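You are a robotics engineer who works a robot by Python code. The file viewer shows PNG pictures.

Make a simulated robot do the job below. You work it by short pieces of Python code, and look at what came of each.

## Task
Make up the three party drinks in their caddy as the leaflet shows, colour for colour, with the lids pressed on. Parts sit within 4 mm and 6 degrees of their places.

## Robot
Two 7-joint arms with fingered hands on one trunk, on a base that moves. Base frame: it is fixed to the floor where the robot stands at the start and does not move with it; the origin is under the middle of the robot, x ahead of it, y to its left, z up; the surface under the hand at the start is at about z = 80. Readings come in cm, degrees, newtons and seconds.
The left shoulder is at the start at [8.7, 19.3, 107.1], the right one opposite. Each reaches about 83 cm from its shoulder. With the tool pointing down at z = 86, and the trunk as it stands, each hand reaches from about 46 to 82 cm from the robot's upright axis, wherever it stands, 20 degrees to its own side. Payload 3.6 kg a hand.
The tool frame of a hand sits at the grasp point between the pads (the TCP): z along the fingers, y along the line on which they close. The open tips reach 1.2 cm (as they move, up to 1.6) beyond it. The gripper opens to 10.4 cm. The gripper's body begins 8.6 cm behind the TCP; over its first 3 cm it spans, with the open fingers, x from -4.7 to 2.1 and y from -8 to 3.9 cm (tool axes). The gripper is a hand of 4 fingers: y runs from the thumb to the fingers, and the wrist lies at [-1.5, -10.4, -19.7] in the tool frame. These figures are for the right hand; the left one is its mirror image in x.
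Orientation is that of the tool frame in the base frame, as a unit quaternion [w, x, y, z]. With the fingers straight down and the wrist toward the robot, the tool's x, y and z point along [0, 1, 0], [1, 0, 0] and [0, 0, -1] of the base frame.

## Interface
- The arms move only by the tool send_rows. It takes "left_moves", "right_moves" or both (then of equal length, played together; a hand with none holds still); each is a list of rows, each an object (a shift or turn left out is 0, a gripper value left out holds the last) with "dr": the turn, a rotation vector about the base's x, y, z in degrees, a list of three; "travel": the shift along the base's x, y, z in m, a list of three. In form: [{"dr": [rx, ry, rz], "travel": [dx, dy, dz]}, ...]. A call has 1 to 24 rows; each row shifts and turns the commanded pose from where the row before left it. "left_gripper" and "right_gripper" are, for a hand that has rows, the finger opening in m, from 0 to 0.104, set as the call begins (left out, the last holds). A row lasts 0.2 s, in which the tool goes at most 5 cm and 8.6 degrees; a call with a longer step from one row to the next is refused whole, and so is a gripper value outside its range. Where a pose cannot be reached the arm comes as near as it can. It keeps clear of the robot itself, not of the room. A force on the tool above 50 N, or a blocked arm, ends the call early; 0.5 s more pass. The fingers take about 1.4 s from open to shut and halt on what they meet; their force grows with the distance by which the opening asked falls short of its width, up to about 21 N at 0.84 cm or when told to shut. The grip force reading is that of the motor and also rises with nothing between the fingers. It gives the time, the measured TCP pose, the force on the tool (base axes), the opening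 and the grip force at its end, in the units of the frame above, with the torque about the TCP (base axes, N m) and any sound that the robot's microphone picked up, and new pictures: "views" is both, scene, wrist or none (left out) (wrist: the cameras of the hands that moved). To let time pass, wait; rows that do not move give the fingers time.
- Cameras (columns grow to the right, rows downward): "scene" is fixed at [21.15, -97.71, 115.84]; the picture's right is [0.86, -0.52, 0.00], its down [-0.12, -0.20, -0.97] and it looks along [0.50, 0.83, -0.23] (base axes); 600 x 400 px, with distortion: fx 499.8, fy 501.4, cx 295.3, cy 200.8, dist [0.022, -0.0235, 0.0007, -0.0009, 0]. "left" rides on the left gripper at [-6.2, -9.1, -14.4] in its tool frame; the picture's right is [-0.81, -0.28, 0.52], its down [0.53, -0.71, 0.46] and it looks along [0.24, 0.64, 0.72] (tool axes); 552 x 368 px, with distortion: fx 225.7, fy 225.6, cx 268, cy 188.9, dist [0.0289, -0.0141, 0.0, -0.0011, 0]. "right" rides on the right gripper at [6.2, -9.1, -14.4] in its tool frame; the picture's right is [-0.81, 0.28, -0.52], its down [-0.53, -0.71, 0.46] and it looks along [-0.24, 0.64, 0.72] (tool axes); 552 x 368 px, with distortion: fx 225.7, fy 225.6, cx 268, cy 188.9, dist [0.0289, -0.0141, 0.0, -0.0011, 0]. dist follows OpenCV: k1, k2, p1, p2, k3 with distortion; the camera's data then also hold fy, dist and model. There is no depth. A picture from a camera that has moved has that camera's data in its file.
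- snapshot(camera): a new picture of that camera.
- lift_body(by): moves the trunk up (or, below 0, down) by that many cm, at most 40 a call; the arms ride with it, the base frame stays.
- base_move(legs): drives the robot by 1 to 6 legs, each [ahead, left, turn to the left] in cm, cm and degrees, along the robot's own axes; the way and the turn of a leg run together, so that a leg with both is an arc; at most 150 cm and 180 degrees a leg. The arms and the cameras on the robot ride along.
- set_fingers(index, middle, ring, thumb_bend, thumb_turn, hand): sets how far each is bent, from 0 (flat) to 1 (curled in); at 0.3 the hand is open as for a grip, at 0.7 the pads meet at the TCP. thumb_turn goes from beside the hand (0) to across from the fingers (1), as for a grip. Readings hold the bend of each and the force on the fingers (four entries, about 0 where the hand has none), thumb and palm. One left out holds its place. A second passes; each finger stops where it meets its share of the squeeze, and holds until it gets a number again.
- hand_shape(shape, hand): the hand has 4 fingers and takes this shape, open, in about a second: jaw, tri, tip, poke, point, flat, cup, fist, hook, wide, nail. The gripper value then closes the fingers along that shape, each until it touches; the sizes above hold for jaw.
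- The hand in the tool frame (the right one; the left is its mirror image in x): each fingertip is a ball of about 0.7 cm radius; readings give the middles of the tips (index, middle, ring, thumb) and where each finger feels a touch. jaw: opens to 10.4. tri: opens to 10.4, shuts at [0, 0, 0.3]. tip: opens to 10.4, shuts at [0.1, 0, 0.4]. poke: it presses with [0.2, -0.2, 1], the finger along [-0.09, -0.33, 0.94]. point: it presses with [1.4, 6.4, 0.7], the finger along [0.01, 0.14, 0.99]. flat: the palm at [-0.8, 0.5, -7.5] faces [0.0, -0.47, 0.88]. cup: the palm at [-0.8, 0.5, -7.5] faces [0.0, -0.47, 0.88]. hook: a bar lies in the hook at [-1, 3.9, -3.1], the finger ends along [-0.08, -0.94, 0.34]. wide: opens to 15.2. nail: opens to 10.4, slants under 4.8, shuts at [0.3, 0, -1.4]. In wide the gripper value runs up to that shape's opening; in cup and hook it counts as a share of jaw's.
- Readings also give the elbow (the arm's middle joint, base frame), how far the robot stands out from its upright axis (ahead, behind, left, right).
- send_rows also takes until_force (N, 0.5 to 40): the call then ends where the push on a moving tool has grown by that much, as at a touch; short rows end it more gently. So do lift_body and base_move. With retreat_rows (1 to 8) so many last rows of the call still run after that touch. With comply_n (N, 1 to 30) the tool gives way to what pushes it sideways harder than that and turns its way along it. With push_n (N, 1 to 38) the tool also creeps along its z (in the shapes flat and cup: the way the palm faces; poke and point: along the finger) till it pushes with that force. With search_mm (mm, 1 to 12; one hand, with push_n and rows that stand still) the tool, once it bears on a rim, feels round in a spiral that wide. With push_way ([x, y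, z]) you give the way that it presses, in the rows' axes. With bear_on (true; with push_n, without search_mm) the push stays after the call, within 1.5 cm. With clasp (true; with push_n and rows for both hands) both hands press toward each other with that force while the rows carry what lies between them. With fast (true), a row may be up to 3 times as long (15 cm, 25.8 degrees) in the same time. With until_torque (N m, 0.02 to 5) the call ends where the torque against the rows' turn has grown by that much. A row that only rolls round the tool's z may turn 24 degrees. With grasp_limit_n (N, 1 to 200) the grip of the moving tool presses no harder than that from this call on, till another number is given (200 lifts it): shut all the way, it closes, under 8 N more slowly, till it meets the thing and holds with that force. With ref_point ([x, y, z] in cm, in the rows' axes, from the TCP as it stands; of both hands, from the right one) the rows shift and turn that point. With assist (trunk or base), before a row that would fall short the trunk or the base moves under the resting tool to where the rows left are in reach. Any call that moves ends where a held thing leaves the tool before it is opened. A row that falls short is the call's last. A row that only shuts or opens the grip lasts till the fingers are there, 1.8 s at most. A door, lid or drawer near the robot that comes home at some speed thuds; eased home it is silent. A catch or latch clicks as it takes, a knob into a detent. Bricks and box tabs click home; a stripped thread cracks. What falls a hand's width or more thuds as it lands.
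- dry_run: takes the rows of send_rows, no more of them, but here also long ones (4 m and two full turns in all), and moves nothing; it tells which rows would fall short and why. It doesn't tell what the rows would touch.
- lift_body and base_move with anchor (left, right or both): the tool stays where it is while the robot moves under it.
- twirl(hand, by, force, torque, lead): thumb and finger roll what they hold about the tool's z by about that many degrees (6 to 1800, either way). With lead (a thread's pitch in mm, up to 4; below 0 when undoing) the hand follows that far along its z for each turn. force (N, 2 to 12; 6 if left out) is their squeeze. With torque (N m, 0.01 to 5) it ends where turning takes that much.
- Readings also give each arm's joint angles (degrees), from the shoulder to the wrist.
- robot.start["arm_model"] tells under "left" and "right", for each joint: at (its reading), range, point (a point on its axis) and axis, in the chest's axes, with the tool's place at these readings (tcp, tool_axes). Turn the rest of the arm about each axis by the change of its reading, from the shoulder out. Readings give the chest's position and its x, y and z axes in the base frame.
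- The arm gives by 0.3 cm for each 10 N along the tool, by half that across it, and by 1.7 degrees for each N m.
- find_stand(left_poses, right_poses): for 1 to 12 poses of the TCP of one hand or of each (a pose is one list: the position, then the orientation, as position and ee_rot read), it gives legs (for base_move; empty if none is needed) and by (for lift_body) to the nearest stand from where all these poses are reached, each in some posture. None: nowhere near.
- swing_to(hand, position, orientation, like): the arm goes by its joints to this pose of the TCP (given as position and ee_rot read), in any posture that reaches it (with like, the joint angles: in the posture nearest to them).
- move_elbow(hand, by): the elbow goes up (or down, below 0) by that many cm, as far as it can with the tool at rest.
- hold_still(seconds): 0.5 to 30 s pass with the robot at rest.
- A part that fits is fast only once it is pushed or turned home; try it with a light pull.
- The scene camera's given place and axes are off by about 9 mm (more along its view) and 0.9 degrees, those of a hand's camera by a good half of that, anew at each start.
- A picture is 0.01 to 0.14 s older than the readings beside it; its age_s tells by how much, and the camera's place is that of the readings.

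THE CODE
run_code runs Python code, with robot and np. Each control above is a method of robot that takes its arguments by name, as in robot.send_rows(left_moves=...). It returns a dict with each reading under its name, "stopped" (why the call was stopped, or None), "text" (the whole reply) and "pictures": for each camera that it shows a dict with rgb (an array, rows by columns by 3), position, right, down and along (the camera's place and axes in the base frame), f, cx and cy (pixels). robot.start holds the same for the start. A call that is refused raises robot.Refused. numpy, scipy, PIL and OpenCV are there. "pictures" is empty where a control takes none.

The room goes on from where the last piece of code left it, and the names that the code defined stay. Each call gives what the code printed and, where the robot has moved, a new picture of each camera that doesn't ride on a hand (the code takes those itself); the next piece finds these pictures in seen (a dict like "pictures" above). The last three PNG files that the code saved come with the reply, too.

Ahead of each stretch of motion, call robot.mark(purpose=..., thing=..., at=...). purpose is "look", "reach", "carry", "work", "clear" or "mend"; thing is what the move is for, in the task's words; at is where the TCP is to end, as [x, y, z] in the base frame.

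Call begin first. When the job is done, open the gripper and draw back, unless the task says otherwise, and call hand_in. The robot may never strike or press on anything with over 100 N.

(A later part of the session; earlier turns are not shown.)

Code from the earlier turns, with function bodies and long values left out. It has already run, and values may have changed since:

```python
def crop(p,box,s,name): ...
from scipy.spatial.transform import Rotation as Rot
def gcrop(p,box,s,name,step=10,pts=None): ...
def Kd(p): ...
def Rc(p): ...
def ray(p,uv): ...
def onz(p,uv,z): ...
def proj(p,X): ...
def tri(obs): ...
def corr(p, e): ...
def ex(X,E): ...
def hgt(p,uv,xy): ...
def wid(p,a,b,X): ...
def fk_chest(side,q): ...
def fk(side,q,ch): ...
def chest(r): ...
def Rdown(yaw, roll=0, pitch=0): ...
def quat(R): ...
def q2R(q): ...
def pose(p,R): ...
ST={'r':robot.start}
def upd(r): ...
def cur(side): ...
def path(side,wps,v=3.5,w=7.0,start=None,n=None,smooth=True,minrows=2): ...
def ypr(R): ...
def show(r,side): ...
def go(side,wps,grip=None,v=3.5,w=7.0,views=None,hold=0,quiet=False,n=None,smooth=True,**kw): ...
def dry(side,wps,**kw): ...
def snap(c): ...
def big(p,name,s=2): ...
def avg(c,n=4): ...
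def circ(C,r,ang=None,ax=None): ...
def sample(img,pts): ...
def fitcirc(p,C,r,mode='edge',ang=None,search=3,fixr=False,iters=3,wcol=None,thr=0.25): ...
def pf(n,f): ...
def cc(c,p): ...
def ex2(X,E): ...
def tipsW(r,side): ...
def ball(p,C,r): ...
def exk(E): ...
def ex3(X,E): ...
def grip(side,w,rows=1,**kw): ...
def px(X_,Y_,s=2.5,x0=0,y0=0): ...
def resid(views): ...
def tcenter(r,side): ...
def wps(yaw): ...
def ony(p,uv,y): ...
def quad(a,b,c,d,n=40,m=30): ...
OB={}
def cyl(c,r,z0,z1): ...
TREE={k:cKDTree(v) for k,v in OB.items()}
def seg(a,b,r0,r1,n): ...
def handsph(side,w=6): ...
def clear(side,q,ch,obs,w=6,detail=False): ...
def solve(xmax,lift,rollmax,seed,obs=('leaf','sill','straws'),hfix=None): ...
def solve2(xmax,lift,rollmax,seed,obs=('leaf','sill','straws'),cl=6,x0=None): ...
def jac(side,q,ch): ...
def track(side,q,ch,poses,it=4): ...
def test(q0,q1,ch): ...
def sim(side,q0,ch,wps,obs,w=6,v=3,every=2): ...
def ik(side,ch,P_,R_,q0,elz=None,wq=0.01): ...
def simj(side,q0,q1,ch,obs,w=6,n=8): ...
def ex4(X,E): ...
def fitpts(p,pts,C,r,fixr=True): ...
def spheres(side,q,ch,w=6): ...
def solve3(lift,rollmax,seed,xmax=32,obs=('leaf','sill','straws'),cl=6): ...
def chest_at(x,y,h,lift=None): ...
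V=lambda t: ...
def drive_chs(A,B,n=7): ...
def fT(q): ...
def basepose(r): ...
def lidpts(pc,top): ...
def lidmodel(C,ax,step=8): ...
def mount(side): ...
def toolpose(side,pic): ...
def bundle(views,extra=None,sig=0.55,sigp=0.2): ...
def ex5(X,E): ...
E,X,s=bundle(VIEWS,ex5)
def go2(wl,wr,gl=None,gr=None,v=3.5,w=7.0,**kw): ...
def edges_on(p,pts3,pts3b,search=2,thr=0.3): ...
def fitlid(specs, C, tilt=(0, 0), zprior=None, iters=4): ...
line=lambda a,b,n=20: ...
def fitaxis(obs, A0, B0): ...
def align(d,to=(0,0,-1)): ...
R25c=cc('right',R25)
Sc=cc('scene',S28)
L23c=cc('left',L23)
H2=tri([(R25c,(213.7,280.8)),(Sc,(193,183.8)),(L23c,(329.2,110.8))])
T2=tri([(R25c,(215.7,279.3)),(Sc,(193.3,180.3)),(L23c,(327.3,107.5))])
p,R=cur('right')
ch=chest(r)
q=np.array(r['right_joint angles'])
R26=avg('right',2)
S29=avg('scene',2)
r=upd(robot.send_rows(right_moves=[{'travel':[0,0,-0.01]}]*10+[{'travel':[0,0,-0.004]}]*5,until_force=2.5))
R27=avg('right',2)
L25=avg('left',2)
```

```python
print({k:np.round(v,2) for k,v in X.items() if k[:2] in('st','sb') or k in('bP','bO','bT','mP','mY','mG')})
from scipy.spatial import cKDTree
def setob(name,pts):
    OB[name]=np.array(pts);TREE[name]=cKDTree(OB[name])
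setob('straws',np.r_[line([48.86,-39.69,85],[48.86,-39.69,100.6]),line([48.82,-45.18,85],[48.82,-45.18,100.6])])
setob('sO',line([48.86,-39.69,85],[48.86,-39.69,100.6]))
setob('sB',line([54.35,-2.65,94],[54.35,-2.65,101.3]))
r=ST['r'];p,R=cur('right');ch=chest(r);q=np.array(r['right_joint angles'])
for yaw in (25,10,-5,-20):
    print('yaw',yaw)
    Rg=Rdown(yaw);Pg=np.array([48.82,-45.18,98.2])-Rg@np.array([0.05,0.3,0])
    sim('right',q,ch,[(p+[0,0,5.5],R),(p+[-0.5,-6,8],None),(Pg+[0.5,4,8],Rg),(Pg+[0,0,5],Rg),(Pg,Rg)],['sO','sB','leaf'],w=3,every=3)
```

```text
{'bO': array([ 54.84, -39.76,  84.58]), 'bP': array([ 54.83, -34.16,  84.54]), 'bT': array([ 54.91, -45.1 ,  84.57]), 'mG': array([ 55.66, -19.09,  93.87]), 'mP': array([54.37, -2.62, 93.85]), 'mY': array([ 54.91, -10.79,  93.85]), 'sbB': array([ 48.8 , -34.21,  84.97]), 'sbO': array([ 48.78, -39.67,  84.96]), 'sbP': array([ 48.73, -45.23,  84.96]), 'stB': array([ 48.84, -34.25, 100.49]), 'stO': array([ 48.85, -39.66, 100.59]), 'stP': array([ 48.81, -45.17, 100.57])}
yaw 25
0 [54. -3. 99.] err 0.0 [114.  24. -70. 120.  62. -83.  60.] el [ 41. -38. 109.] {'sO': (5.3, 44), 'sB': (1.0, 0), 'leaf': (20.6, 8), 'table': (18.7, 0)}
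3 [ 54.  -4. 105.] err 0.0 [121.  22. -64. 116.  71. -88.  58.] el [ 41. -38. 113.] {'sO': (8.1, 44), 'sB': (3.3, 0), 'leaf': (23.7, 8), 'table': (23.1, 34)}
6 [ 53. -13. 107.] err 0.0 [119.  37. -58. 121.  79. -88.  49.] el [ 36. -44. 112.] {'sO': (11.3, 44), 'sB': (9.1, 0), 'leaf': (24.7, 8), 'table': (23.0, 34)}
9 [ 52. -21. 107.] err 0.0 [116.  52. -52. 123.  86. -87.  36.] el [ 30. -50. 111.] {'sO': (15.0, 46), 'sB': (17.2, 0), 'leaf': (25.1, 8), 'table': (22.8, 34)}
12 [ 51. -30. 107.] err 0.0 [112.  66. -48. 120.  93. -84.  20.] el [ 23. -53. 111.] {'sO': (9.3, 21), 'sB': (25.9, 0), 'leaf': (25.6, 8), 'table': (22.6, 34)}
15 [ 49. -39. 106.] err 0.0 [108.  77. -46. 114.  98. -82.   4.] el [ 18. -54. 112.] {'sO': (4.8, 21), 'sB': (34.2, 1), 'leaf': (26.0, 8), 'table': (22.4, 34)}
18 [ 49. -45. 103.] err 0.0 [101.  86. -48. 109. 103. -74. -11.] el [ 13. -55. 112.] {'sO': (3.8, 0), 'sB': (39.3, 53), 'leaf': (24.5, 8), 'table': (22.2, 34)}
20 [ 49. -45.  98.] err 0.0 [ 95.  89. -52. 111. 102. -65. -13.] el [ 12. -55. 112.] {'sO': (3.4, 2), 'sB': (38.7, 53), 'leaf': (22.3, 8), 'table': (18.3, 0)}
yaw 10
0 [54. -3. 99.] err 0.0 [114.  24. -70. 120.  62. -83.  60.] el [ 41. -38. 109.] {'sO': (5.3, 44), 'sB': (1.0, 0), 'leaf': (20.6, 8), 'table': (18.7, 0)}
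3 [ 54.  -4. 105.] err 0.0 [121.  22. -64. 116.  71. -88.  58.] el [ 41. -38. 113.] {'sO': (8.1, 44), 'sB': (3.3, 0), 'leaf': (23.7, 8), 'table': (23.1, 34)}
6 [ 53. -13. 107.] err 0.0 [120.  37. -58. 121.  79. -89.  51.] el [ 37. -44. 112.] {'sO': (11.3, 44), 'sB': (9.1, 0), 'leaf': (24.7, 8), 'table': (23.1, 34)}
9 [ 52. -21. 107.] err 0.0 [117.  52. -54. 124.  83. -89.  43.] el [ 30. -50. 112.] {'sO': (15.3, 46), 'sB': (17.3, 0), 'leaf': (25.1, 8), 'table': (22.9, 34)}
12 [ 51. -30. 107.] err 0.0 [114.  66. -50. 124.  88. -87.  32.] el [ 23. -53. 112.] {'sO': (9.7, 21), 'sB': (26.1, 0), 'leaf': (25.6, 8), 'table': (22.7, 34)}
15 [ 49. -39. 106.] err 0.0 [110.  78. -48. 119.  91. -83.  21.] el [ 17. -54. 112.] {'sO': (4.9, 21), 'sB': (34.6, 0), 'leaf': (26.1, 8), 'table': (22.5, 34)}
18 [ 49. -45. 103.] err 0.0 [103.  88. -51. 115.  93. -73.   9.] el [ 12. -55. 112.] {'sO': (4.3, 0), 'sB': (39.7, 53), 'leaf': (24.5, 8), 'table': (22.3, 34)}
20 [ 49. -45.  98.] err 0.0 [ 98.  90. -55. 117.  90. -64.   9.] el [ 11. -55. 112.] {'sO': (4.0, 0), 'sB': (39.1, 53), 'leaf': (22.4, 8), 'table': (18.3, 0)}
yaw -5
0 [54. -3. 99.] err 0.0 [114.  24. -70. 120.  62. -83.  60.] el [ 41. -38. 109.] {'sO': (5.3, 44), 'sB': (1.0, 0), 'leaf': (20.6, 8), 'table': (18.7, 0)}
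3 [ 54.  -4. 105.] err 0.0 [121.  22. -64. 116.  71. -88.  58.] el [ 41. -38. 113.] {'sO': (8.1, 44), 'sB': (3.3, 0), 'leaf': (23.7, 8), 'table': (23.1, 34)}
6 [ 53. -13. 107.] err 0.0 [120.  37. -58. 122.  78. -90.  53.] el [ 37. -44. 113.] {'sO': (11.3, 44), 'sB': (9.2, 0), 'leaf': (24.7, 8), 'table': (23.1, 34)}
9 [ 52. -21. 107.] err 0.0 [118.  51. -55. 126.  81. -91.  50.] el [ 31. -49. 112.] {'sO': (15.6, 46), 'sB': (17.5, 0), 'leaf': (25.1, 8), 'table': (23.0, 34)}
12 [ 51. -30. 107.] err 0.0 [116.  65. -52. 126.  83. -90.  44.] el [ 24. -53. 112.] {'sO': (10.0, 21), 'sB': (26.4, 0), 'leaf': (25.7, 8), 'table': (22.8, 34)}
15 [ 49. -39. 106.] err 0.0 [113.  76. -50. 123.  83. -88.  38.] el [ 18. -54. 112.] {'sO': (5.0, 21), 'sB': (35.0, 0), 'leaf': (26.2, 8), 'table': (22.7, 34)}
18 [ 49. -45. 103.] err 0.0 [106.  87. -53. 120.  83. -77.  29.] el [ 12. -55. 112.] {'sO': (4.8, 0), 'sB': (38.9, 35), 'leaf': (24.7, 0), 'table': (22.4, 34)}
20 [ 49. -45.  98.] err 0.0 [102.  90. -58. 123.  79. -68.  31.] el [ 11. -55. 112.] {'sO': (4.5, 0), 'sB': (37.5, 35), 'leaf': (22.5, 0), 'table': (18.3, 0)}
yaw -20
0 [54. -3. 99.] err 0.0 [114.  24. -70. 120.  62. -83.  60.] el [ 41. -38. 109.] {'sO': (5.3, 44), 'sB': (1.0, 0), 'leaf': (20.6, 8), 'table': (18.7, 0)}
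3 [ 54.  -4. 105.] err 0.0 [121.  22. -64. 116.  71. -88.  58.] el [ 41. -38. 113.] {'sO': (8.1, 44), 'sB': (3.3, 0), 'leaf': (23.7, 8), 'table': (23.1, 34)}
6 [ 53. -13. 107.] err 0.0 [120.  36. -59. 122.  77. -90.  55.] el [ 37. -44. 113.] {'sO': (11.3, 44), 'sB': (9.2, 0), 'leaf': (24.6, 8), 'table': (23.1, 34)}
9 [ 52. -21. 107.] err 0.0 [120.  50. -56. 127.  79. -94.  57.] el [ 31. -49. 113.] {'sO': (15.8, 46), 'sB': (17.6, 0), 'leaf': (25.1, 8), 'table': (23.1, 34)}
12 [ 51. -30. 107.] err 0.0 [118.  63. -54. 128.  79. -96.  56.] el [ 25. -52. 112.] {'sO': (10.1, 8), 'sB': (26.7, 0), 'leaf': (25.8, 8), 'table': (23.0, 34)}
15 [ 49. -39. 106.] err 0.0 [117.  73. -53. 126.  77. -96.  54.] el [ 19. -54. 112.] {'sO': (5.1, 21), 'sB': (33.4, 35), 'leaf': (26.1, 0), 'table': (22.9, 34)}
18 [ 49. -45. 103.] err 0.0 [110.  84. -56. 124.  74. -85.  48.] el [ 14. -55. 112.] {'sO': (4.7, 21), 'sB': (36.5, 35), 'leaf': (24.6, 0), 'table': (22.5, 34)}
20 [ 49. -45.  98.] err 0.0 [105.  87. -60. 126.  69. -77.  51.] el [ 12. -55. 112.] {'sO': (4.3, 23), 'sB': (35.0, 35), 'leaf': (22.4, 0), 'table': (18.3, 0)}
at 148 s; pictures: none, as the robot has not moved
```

```python
def rowsof(side,wps,ns,start=None):
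    p0,R0_=start if start is not None else cur(side);rows=[]
    for (p1,R1),n in zip(wps,ns):
        R1=R0_ if R1 is None else R1
        d=(np.array(p1)-p0)/100/n;dr=np.degrees(Rot.from_matrix(R1@R0_.T).as_rotvec())/n
        rows+=[{'travel':d.tolist(),'dr':dr.tolist()}]*n;p0=np.array(p1);R0_=R1
    return rows
p,R=cur('right')
for yaw in (10,-5,-20):
    Rg=Rdown(yaw);Pg=np.array([48.82,-45.18,98.2])-Rg@np.array([0.05,0.3,0])
    Ry=Rdown(yaw,roll=0)
    rows=rowsof('right',[(p+[0,0,6.5],R),(Pg+[0,0,7],Rg),(Pg,Rg),(Pg+[0,0,15],Rg),([54.5,-11,113],Rdown(10)),([54.5,-11,98.5],None)],[1,4,1,2,4,2])
    print(yaw,robot.dry_run(right_moves=rows)['text'])
import json
print(robot.start['arm_model']['right'])
```

```text
10 every row is in reach
right fingertips at the last pose, as now bent (base frame): [[55.1, -10.0, 98.1], [54.7, -11.9, 98.2], [54.4, -13.6, 104.8], [54.1, -11.1, 98.3]]
-5 every row is in reach
right fingertips at the last pose, as now bent (base frame): [[55.1, -10.0, 98.1], [54.7, -11.9, 98.2], [54.4, -13.6, 104.8], [54.1, -11.1, 98.3]]
-20 every row is in reach
right fingertips at the last pose, as now bent (base frame): [[55.0, -10.0, 98.1], [54.7, -11.9, 98.2], [54.3, -13.6, 104.8], [54.1, -11.1, 98.3]]
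{'at': [43.6, 91.02, 37.94, 107.0, 93.94, -99.58, 17.9], 'range': [[-66.0, 170.0], [-23.0, 147.0], [-147.0, 147.0], [2.0, 144.0], [-164.0, 164.0], [-115.0, 115.0], [-172.0, 172.0]], 'point': [[2.0, -12.46, 0.0], [2.0, -19.26, 0.0], [1.89, -28.62, 0.12], [2.05, -50.42, 3.29], [3.47, -50.41, 12.85], [6.29, -44.48, 31.3], [11.5, -44.48, 29.53]], 'axis': [[0.0, -1.0, 0.0], [-0.7241, 0.0, -0.6897], [-0.0122, -0.9998, 0.0129], [-0.989, 0.014, 0.1469], [0.1442, 0.3028, 0.9421], [0.0991, -0.9517, 0.2907], [0.9468, 0.0004, -0.3218]], 'slides': [False, False, False, False, False, False, False], 'tcp': [26.02, -42.98, 20.86], 'tool_axes': [[-0.0003, 1.0, 0.0003], [0.8268, 0.0001, 0.5625], [0.5625, 0.0004, -0.8268]]}
at 148 s; pictures: scene
```

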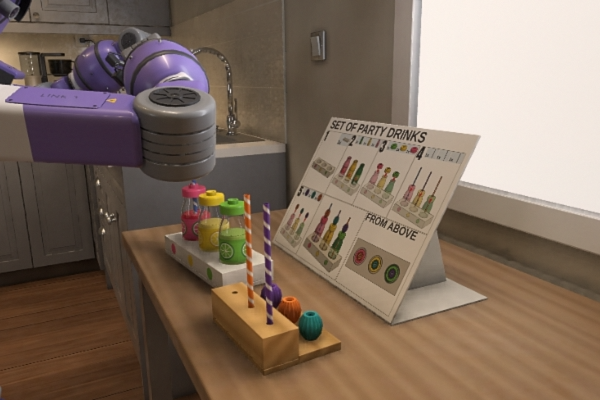

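```python
p,R=cur('right')
robot.mark(purpose='clear',thing='blue straw',at=[float(p[0]),float(p[1]),float(p[2]+6)])
r=grip('right',3.2)
Rg=Rdown(0);Pg=np.array([48.82,-45.18,98.2])-Rg@np.array([0.05,0.3,0])
p,R=cur('right')
robot.mark(purpose='reach',thing='purple straw',at=Pg.tolist())
r=go('right',[(p+[0,0,4.5],R),(p+[-0.5,-5,7.3],None),(Pg+[0.5,5,7.5],Rg),(Pg+[0,0,4.8],Rg)])
R28=avg('right',3);S31=avg('scene',3);L26=avg('left',3)
R28c=cc('right',R28)
gcrop(R28c,(170,150,350,320),6,'a.png',pts=proj(R28c,np.array([X['stP'],X['stO'],X['sbP'],X['sbO']])))
gcrop(S31,(150,120,350,350),4,'b.png')
```

```text
t 149.6 stopped None | pos [53.96, -2.91, 98.87] yaw,tilt (np.float64(24.7), np.float64(6.9)) F [0.7, 1.1, -0.1] T [0.02, 0.01, 0.04] w 3.48 gf 0.2
   q [113.8, 23.6, -69.7, 120.0, 62.4, -83.3, 60.1] elbow [40.85, -37.96, 108.68] ff [0.0, 0.0, 0.0, 0.1, 0.0, 0.0] chest [14.79, -4.06, 112.75] base [8.79, -3.31, -9.4]
   tips [[0.76, 2.25, 0.3], [-0.83, 2.43, 0.34], [-2.52, -0.71, -5.42], [0.02, -2.37, 0.32]]
   left_mean force [0.05, 0.03, 0.1]
   right_mean force [-0.02, 0.14, 0.27]
   right joints allow a turn about the tool's z of [160.0, -200.0]
t 153.1 stopped None | pos [48.37, -45.38, 102.97] yaw,tilt (np.float64(-0.0), np.float64(0.2)) F [-0.6, -0.4, 0.6] T [0.04, -0.01, -0.02] w 3.43 gf 0.0
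   q [101.1, 87.8, -48.1, 118.4, 86.3, -74.7, 21.9] elbow [12.12, -54.64, 112.46] ff [0.0, 0.0, 0.1, 0.1, 0.1, 0.0] chest [14.83, -4.0, 113.13] base [8.79, -3.3, -9.4]
   tips [[0.75, 2.27, 0.36], [-0.87, 2.33, 0.4], [-2.52, -0.71, -5.42], [0.02, -2.37, 0.32]]
   right joints allow a turn about the tool's z of [60.0, -180.0]
at 153 s; pictures: scene, a.png, b.png
```

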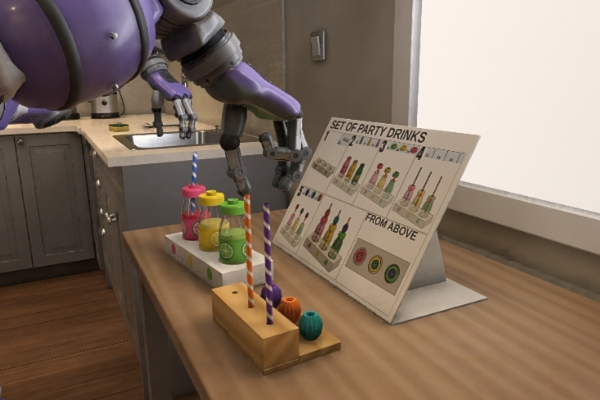

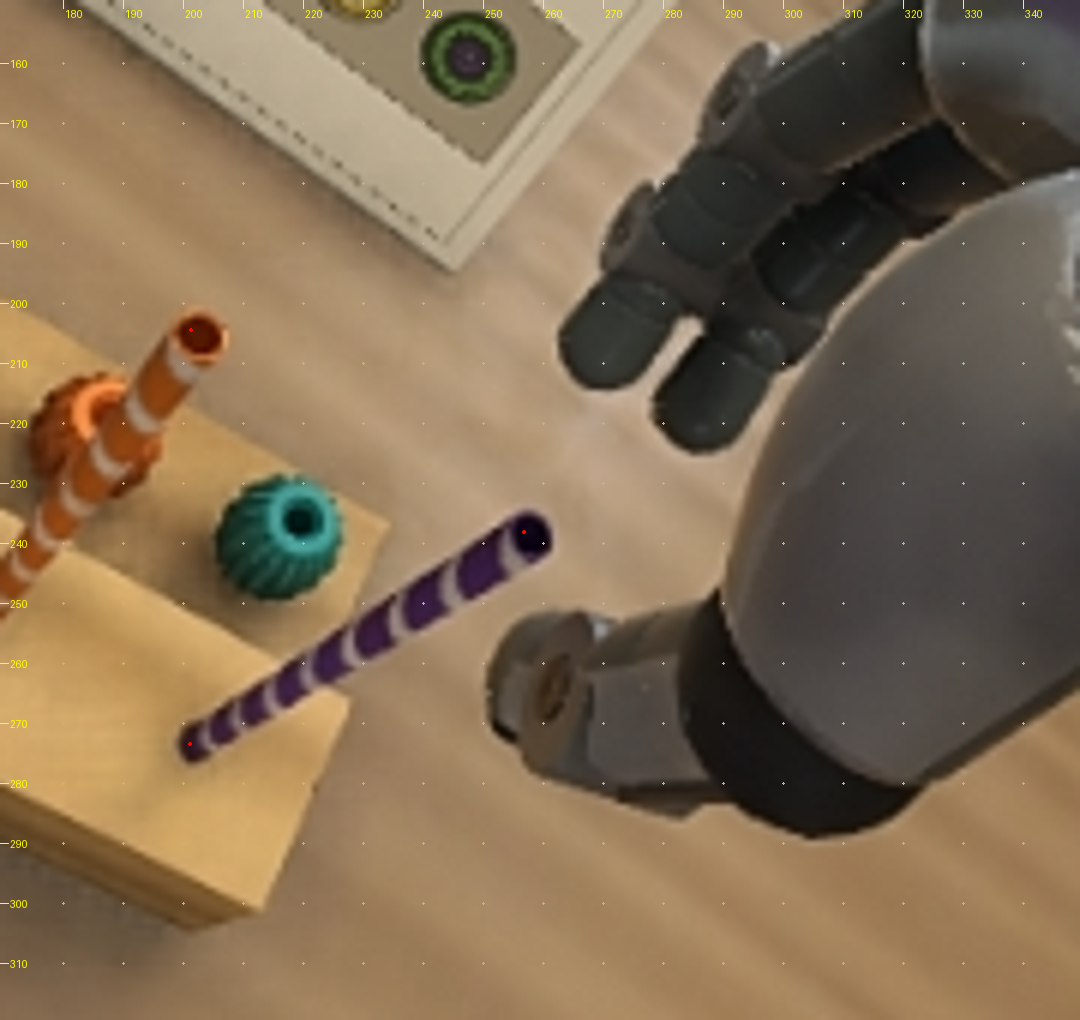

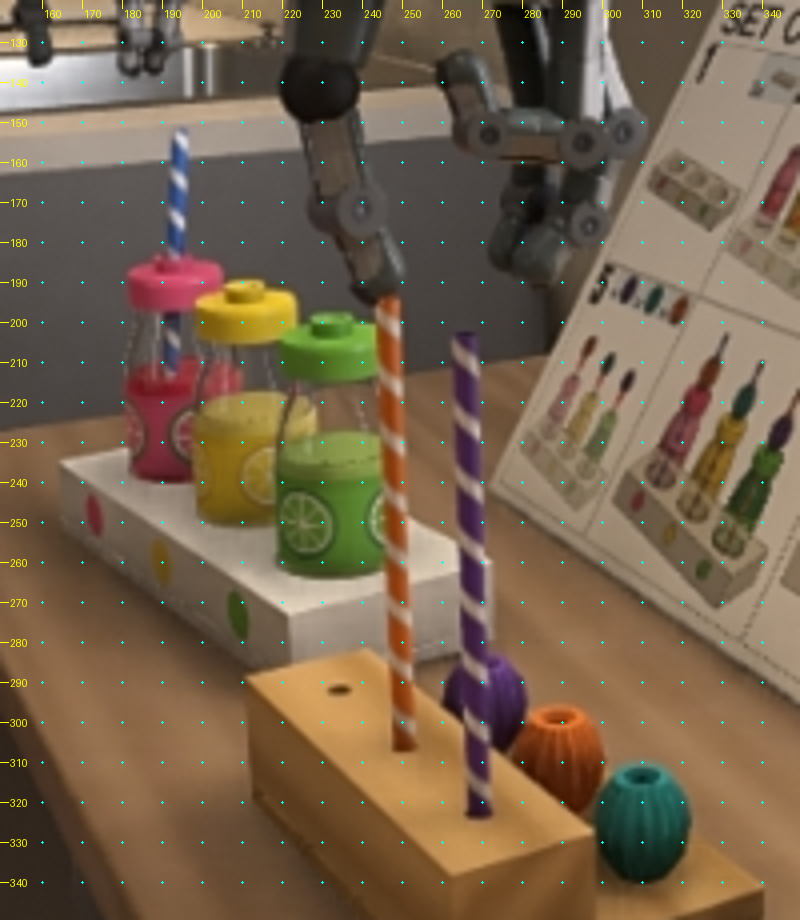

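```python
S31=avg('scene',8);Sc=cc('scene',S31);L26=avg('left',8);L26c=cc('left',L26)
vl=line([54.33,-2.66,81.5],[54.33,-2.66,101.2],21)
gcrop(Sc,(165,140,225,250),9,'a.png',pts=proj(Sc,vl))
gcrop(L26c,(290,50,380,175),8,'b.png',pts=proj(L26c,vl))
```

```text
at 153 s; pictures: a.png, b.png
```

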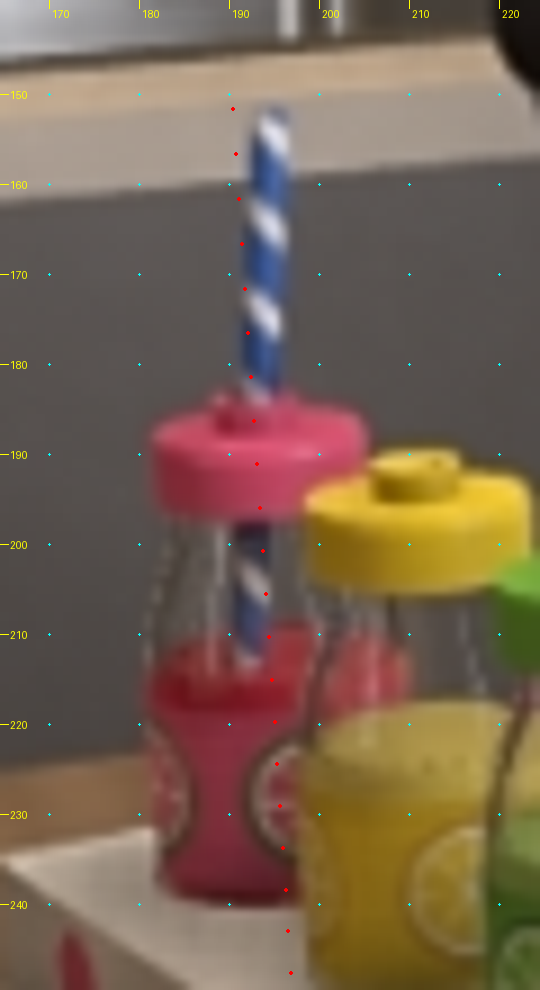

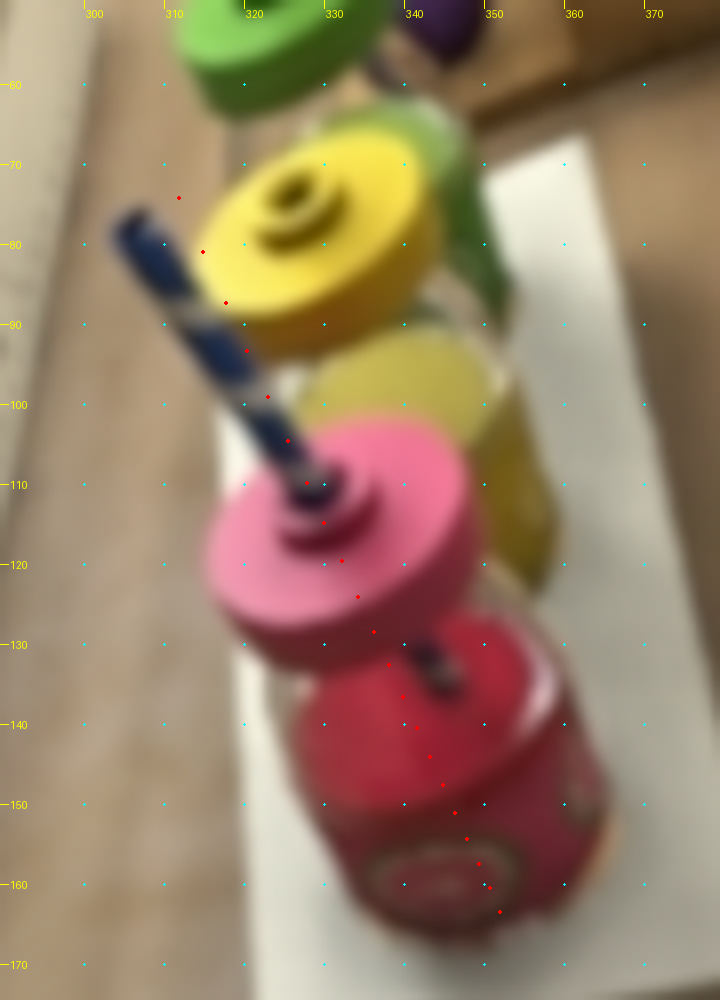

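```python
A,B,res=fitaxis([(Sc,[(194.9,152),(193.4,184),(192.3,212)]),(L26c,[(305.8,78),(328.7,110.3),(345.7,135)])],np.array([54.3,-2.6,81.5]),np.array([54.3,-2.6,101.2]))
print(A,B,res,np.degrees(np.arctan2(np.linalg.norm((A-B)[:2]),B[2]-A[2])))
print(tri([(Sc,(194.9,151.7)),(L26c,(305.8,77.5))]))
big(L25,'a.png',2)
gcrop(Sc,(270,110,490,330),5,'b.png',step=50)
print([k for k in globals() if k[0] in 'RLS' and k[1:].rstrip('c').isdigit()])
```

```text
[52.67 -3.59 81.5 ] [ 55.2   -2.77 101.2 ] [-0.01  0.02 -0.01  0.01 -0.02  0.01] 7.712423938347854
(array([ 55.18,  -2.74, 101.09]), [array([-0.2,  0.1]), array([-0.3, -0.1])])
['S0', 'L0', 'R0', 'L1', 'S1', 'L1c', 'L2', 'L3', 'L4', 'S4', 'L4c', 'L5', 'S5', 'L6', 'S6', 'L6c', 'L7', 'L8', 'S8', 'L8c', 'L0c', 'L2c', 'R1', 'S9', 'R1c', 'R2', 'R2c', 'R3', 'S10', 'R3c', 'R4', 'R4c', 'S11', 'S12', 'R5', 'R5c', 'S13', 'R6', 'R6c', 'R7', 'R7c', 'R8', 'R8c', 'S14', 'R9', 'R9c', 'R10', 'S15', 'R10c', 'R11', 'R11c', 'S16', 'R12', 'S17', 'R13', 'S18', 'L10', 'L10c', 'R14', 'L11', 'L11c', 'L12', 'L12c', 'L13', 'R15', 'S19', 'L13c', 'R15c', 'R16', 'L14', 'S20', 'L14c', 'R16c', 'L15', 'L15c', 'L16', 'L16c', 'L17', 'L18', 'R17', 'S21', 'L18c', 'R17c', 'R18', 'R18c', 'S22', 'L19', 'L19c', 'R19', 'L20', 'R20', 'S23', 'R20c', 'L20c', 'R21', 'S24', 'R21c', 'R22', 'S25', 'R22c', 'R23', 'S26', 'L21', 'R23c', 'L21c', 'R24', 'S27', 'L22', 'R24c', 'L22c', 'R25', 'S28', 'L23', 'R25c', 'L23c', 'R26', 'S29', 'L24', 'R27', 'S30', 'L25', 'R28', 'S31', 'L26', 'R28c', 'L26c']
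at 153 s; pictures: a.png, b.png
```

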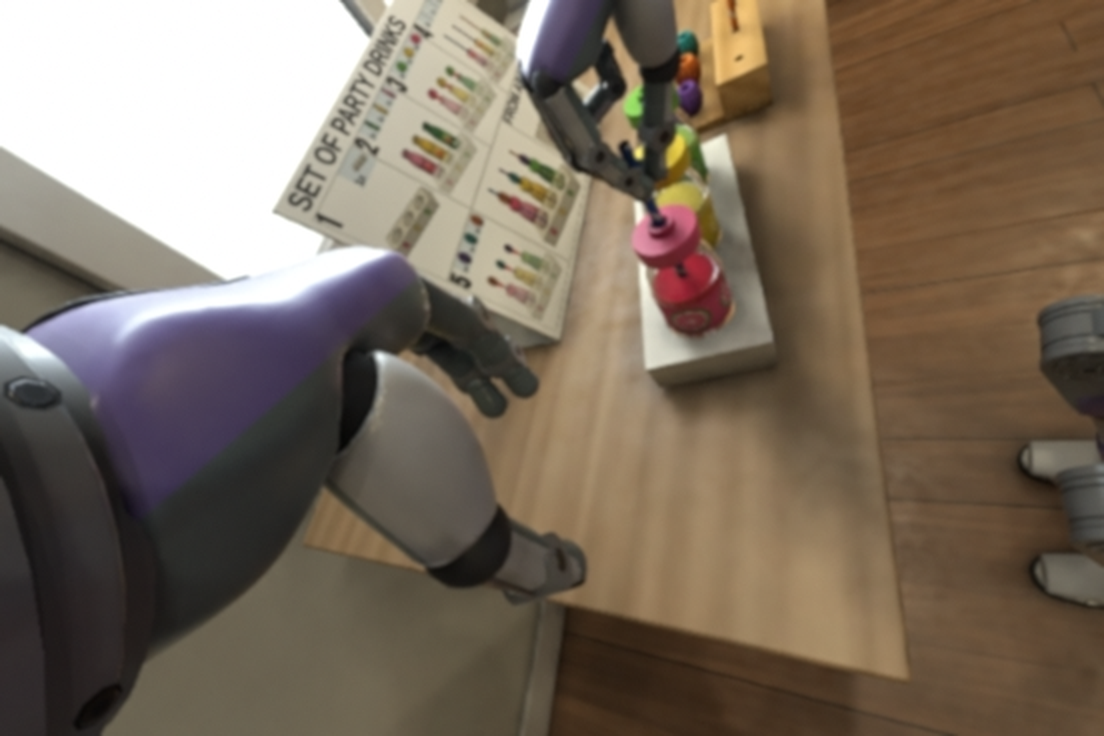

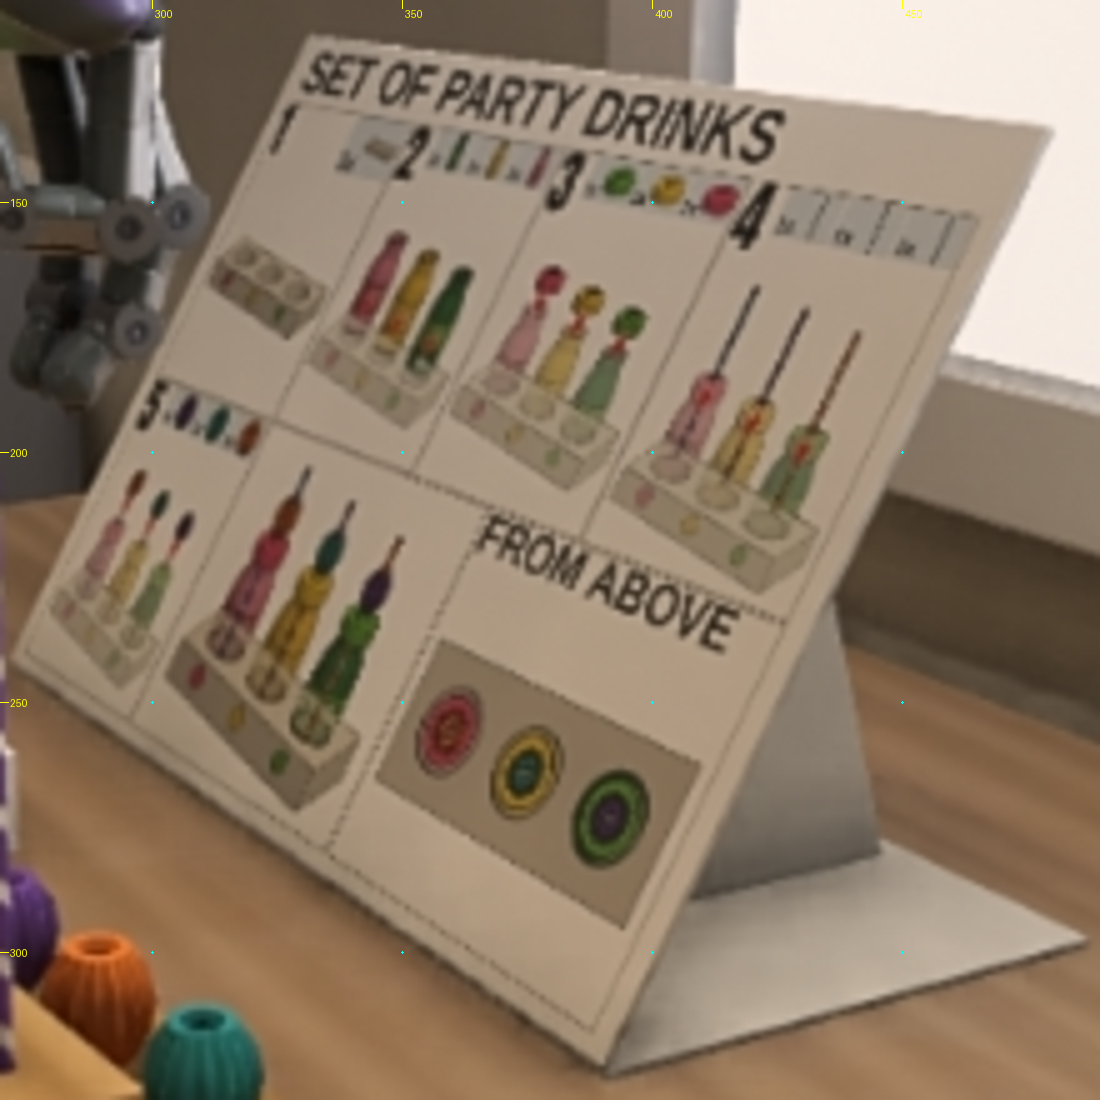

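```python
robot.mark(purpose='reach',thing='purple straw',at=[48.8,-45.25,98.2])
r=upd(robot.hand_shape(shape='tip',hand='right'));show(r,'right')
print(onz(R28c,(257.7,238.5),100.57),onz(R28c,(202.5,205.6),100.57),onz(R28c,(201.3,273.7),84.96))
R29=avg('right',2);big(R29,'a.png',2)
```

```text
t 154.0 stopped None | pos [48.37, -45.38, 103.0] yaw,tilt (np.float64(-0.0), np.float64(0.2)) F [-0.2, 0.7, -0.3] T [0.02, 0.05, -0.02] w 9.53 gf 0.0
   q [101.1, 87.7, -48.0, 118.4, 86.2, -74.7, 21.9] elbow [12.12, -54.64, 112.46] ff [0.1, 0.0, 0.0, 0.1, 0.0, 0.0] chest [14.83, -4.01, 113.13] base [8.79, -3.31, -9.4]
   tips [[-0.04, 5.65, 0.35], [-0.94, -0.35, -4.41], [-2.52, -0.71, -5.42], [0.01, -5.85, 0.15]]
[ 48.82 -45.25 100.57] [ 48.82 -39.79 100.57] [ 48.71 -45.25  84.96]
at 154 s; pictures: scene, a.png
```

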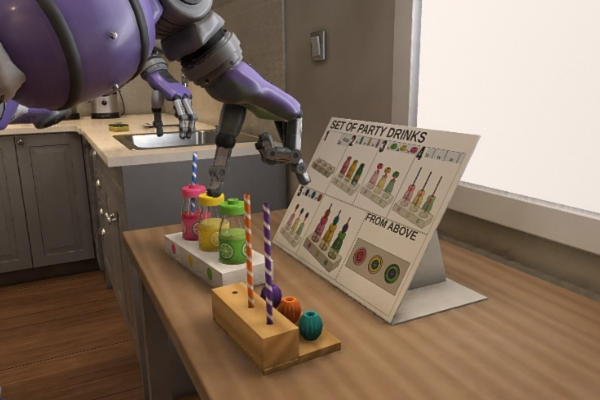

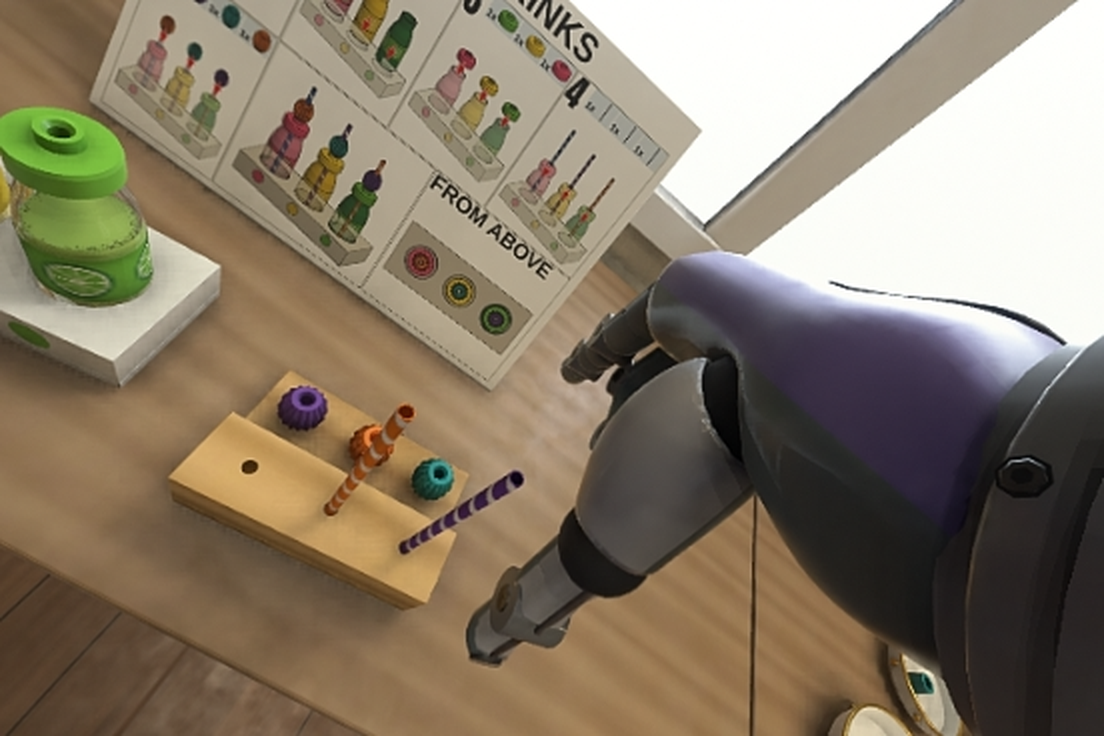

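```python
Rg=Rdown(0);Pg=np.array([48.8,-45.25,98.6])-Rg@np.array([0.04,0,0])
r=go('right',[(Pg+[0,0,2.5],Rg),(Pg,Rg)],grip=2.0,n=6,hold=1)
R30=avg('right',3);R30c=cc('right',R30);S32=avg('scene',3)
p,R=cur('right');tw=np.array([p+R@np.array(t) for t in r['right_fingertips']]);print(tw.round(2))
gcrop(R30c,(220,170,340,280),9,'a.png',pts=proj(R30c,np.r_[tw,line([48.8,-45.25,96],[48.82,-45.25,100.57],6)]))
gcrop(S32,(220,150,320,260),9,'b.png')
```

```text
t 156.1 stopped None | pos [48.85, -45.27, 98.69] yaw,tilt (np.float64(-0.0), np.float64(0.2)) F [0.5, 0.0, 0.1] T [0.01, 0.01, -0.01] w 2.05 gf 0.0
   q [95.7, 89.7, -51.7, 120.3, 82.3, -66.3, 23.2] elbow [11.07, -54.54, 112.61] ff [0.0, 0.1, 0.1, 0.0, 0.0, 0.0] chest [14.83, -4.01, 113.13] base [8.79, -3.31, -9.4]
   tips [[-0.04, 1.46, 0.35], [-0.96, -0.4, -4.89], [-2.5, -0.72, -5.59], [0.01, -1.66, 0.24]]
   right joints allow a turn about the tool's z of [150.0, -180.0]
[[ 50.31 -45.31  98.34]
 [ 48.44 -46.24 103.58]
 [ 48.11 -47.79 104.27]
 [ 47.19 -45.26  98.45]]
at 156 s; pictures: scene, a.png, b.png
```

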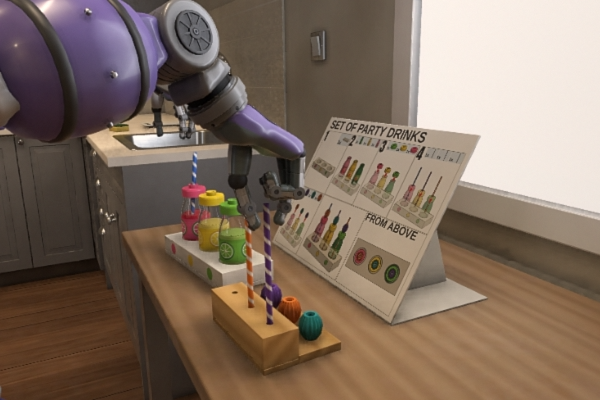

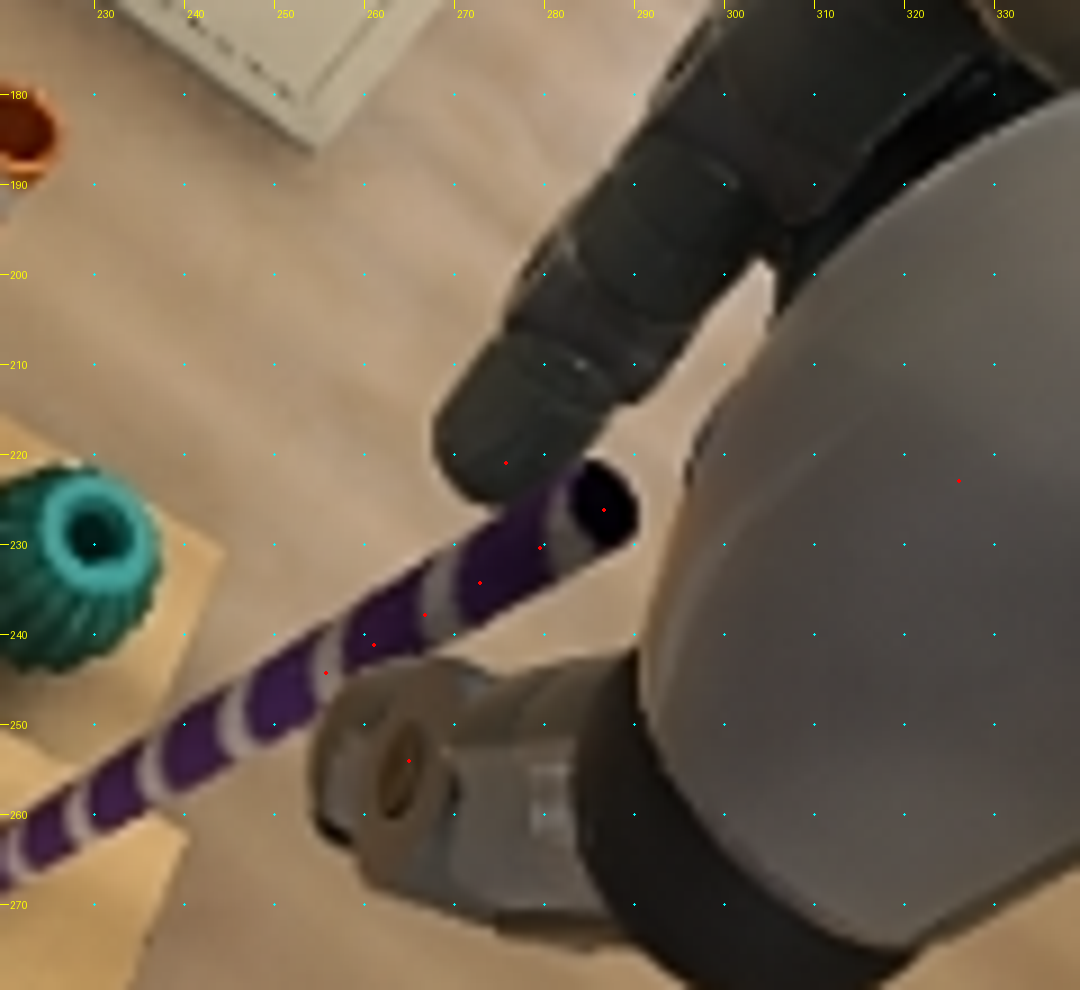

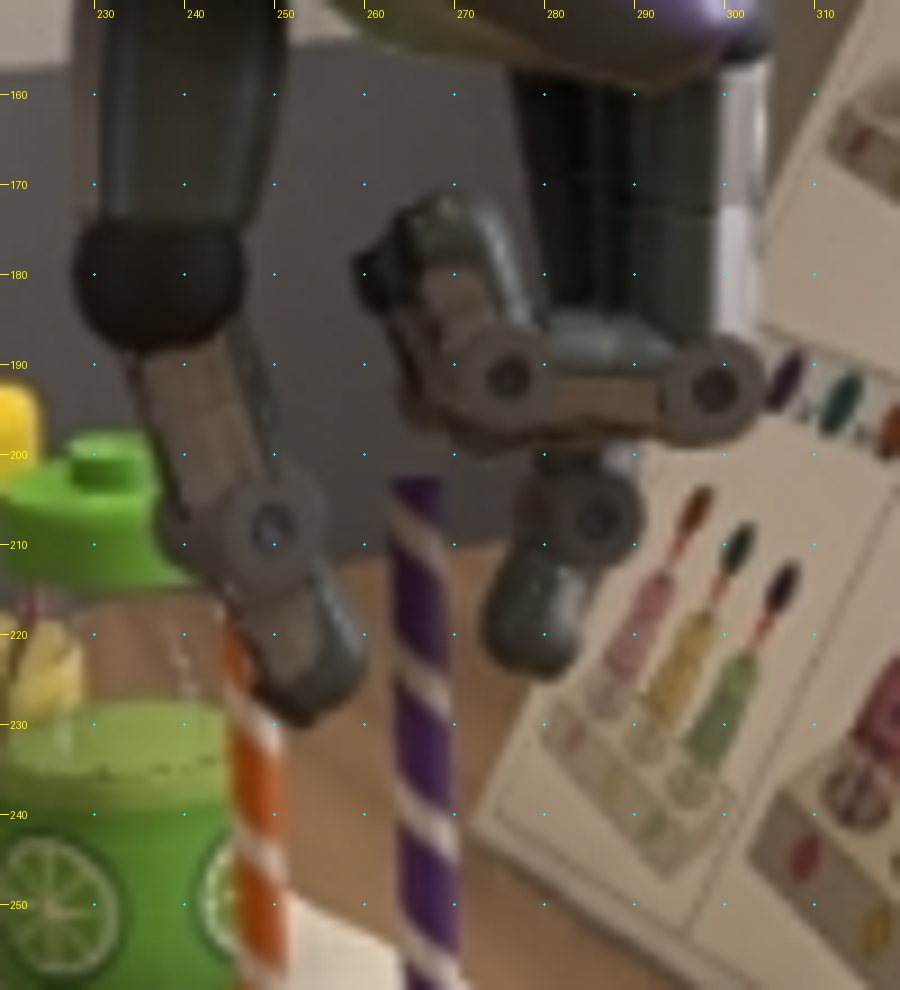

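```python
r=grip('right',0,grasp_limit_n=4)
R31=avg('right',3);R31c=cc('right',R31);S33=avg('scene',3)
p,R=cur('right');tw=np.array([p+R@np.array(t) for t in r['right_fingertips']]);print(tw.round(2))
gcrop(R31c,(220,170,340,280),9,'a.png',pts=proj(R31c,np.r_[tw,line([48.8,-45.25,96],[48.82,-45.25,100.57],6)]))
gcrop(S33,(220,150,320,260),9,'b.png')
```

```text
t 157.2 stopped None | pos [48.87, -45.26, 98.64] yaw,tilt (np.float64(-0.0), np.float64(0.2)) F [-0.4, 0.5, 1.0] T [0.01, 0.0, 0.02] w 0.4 gf 3.8
   q [95.6, 89.7, -51.7, 120.3, 82.3, -66.2, 23.2] elbow [11.07, -54.54, 112.61] ff [4.1, 0.2, 0.0, 0.0, 4.2, 0.0] chest [14.83, -4.01, 113.13] base [8.79, -3.31, -9.4]
   tips [[0.1, 0.77, 0.33], [-0.96, -0.4, -4.89], [-2.54, -0.67, -5.72], [-0.05, -1.06, 0.26]]
   left_mean force [0.2, -0.11, 0.17]
   right_mean force [-0.21, 0.09, 0.37]
   right_touch [[0.05, 0.45, 0.35], None, None, [-0.02, -0.42, 0.27]]
   right joints allow a turn about the tool's z of [150.0, -180.0]
[[ 49.64 -45.16  98.31]
 [ 48.46 -46.23 103.53]
 [ 48.18 -47.82 104.35]
 [ 47.81 -45.31  98.38]]
at 157 s; pictures: scene, a.png, b.png
```

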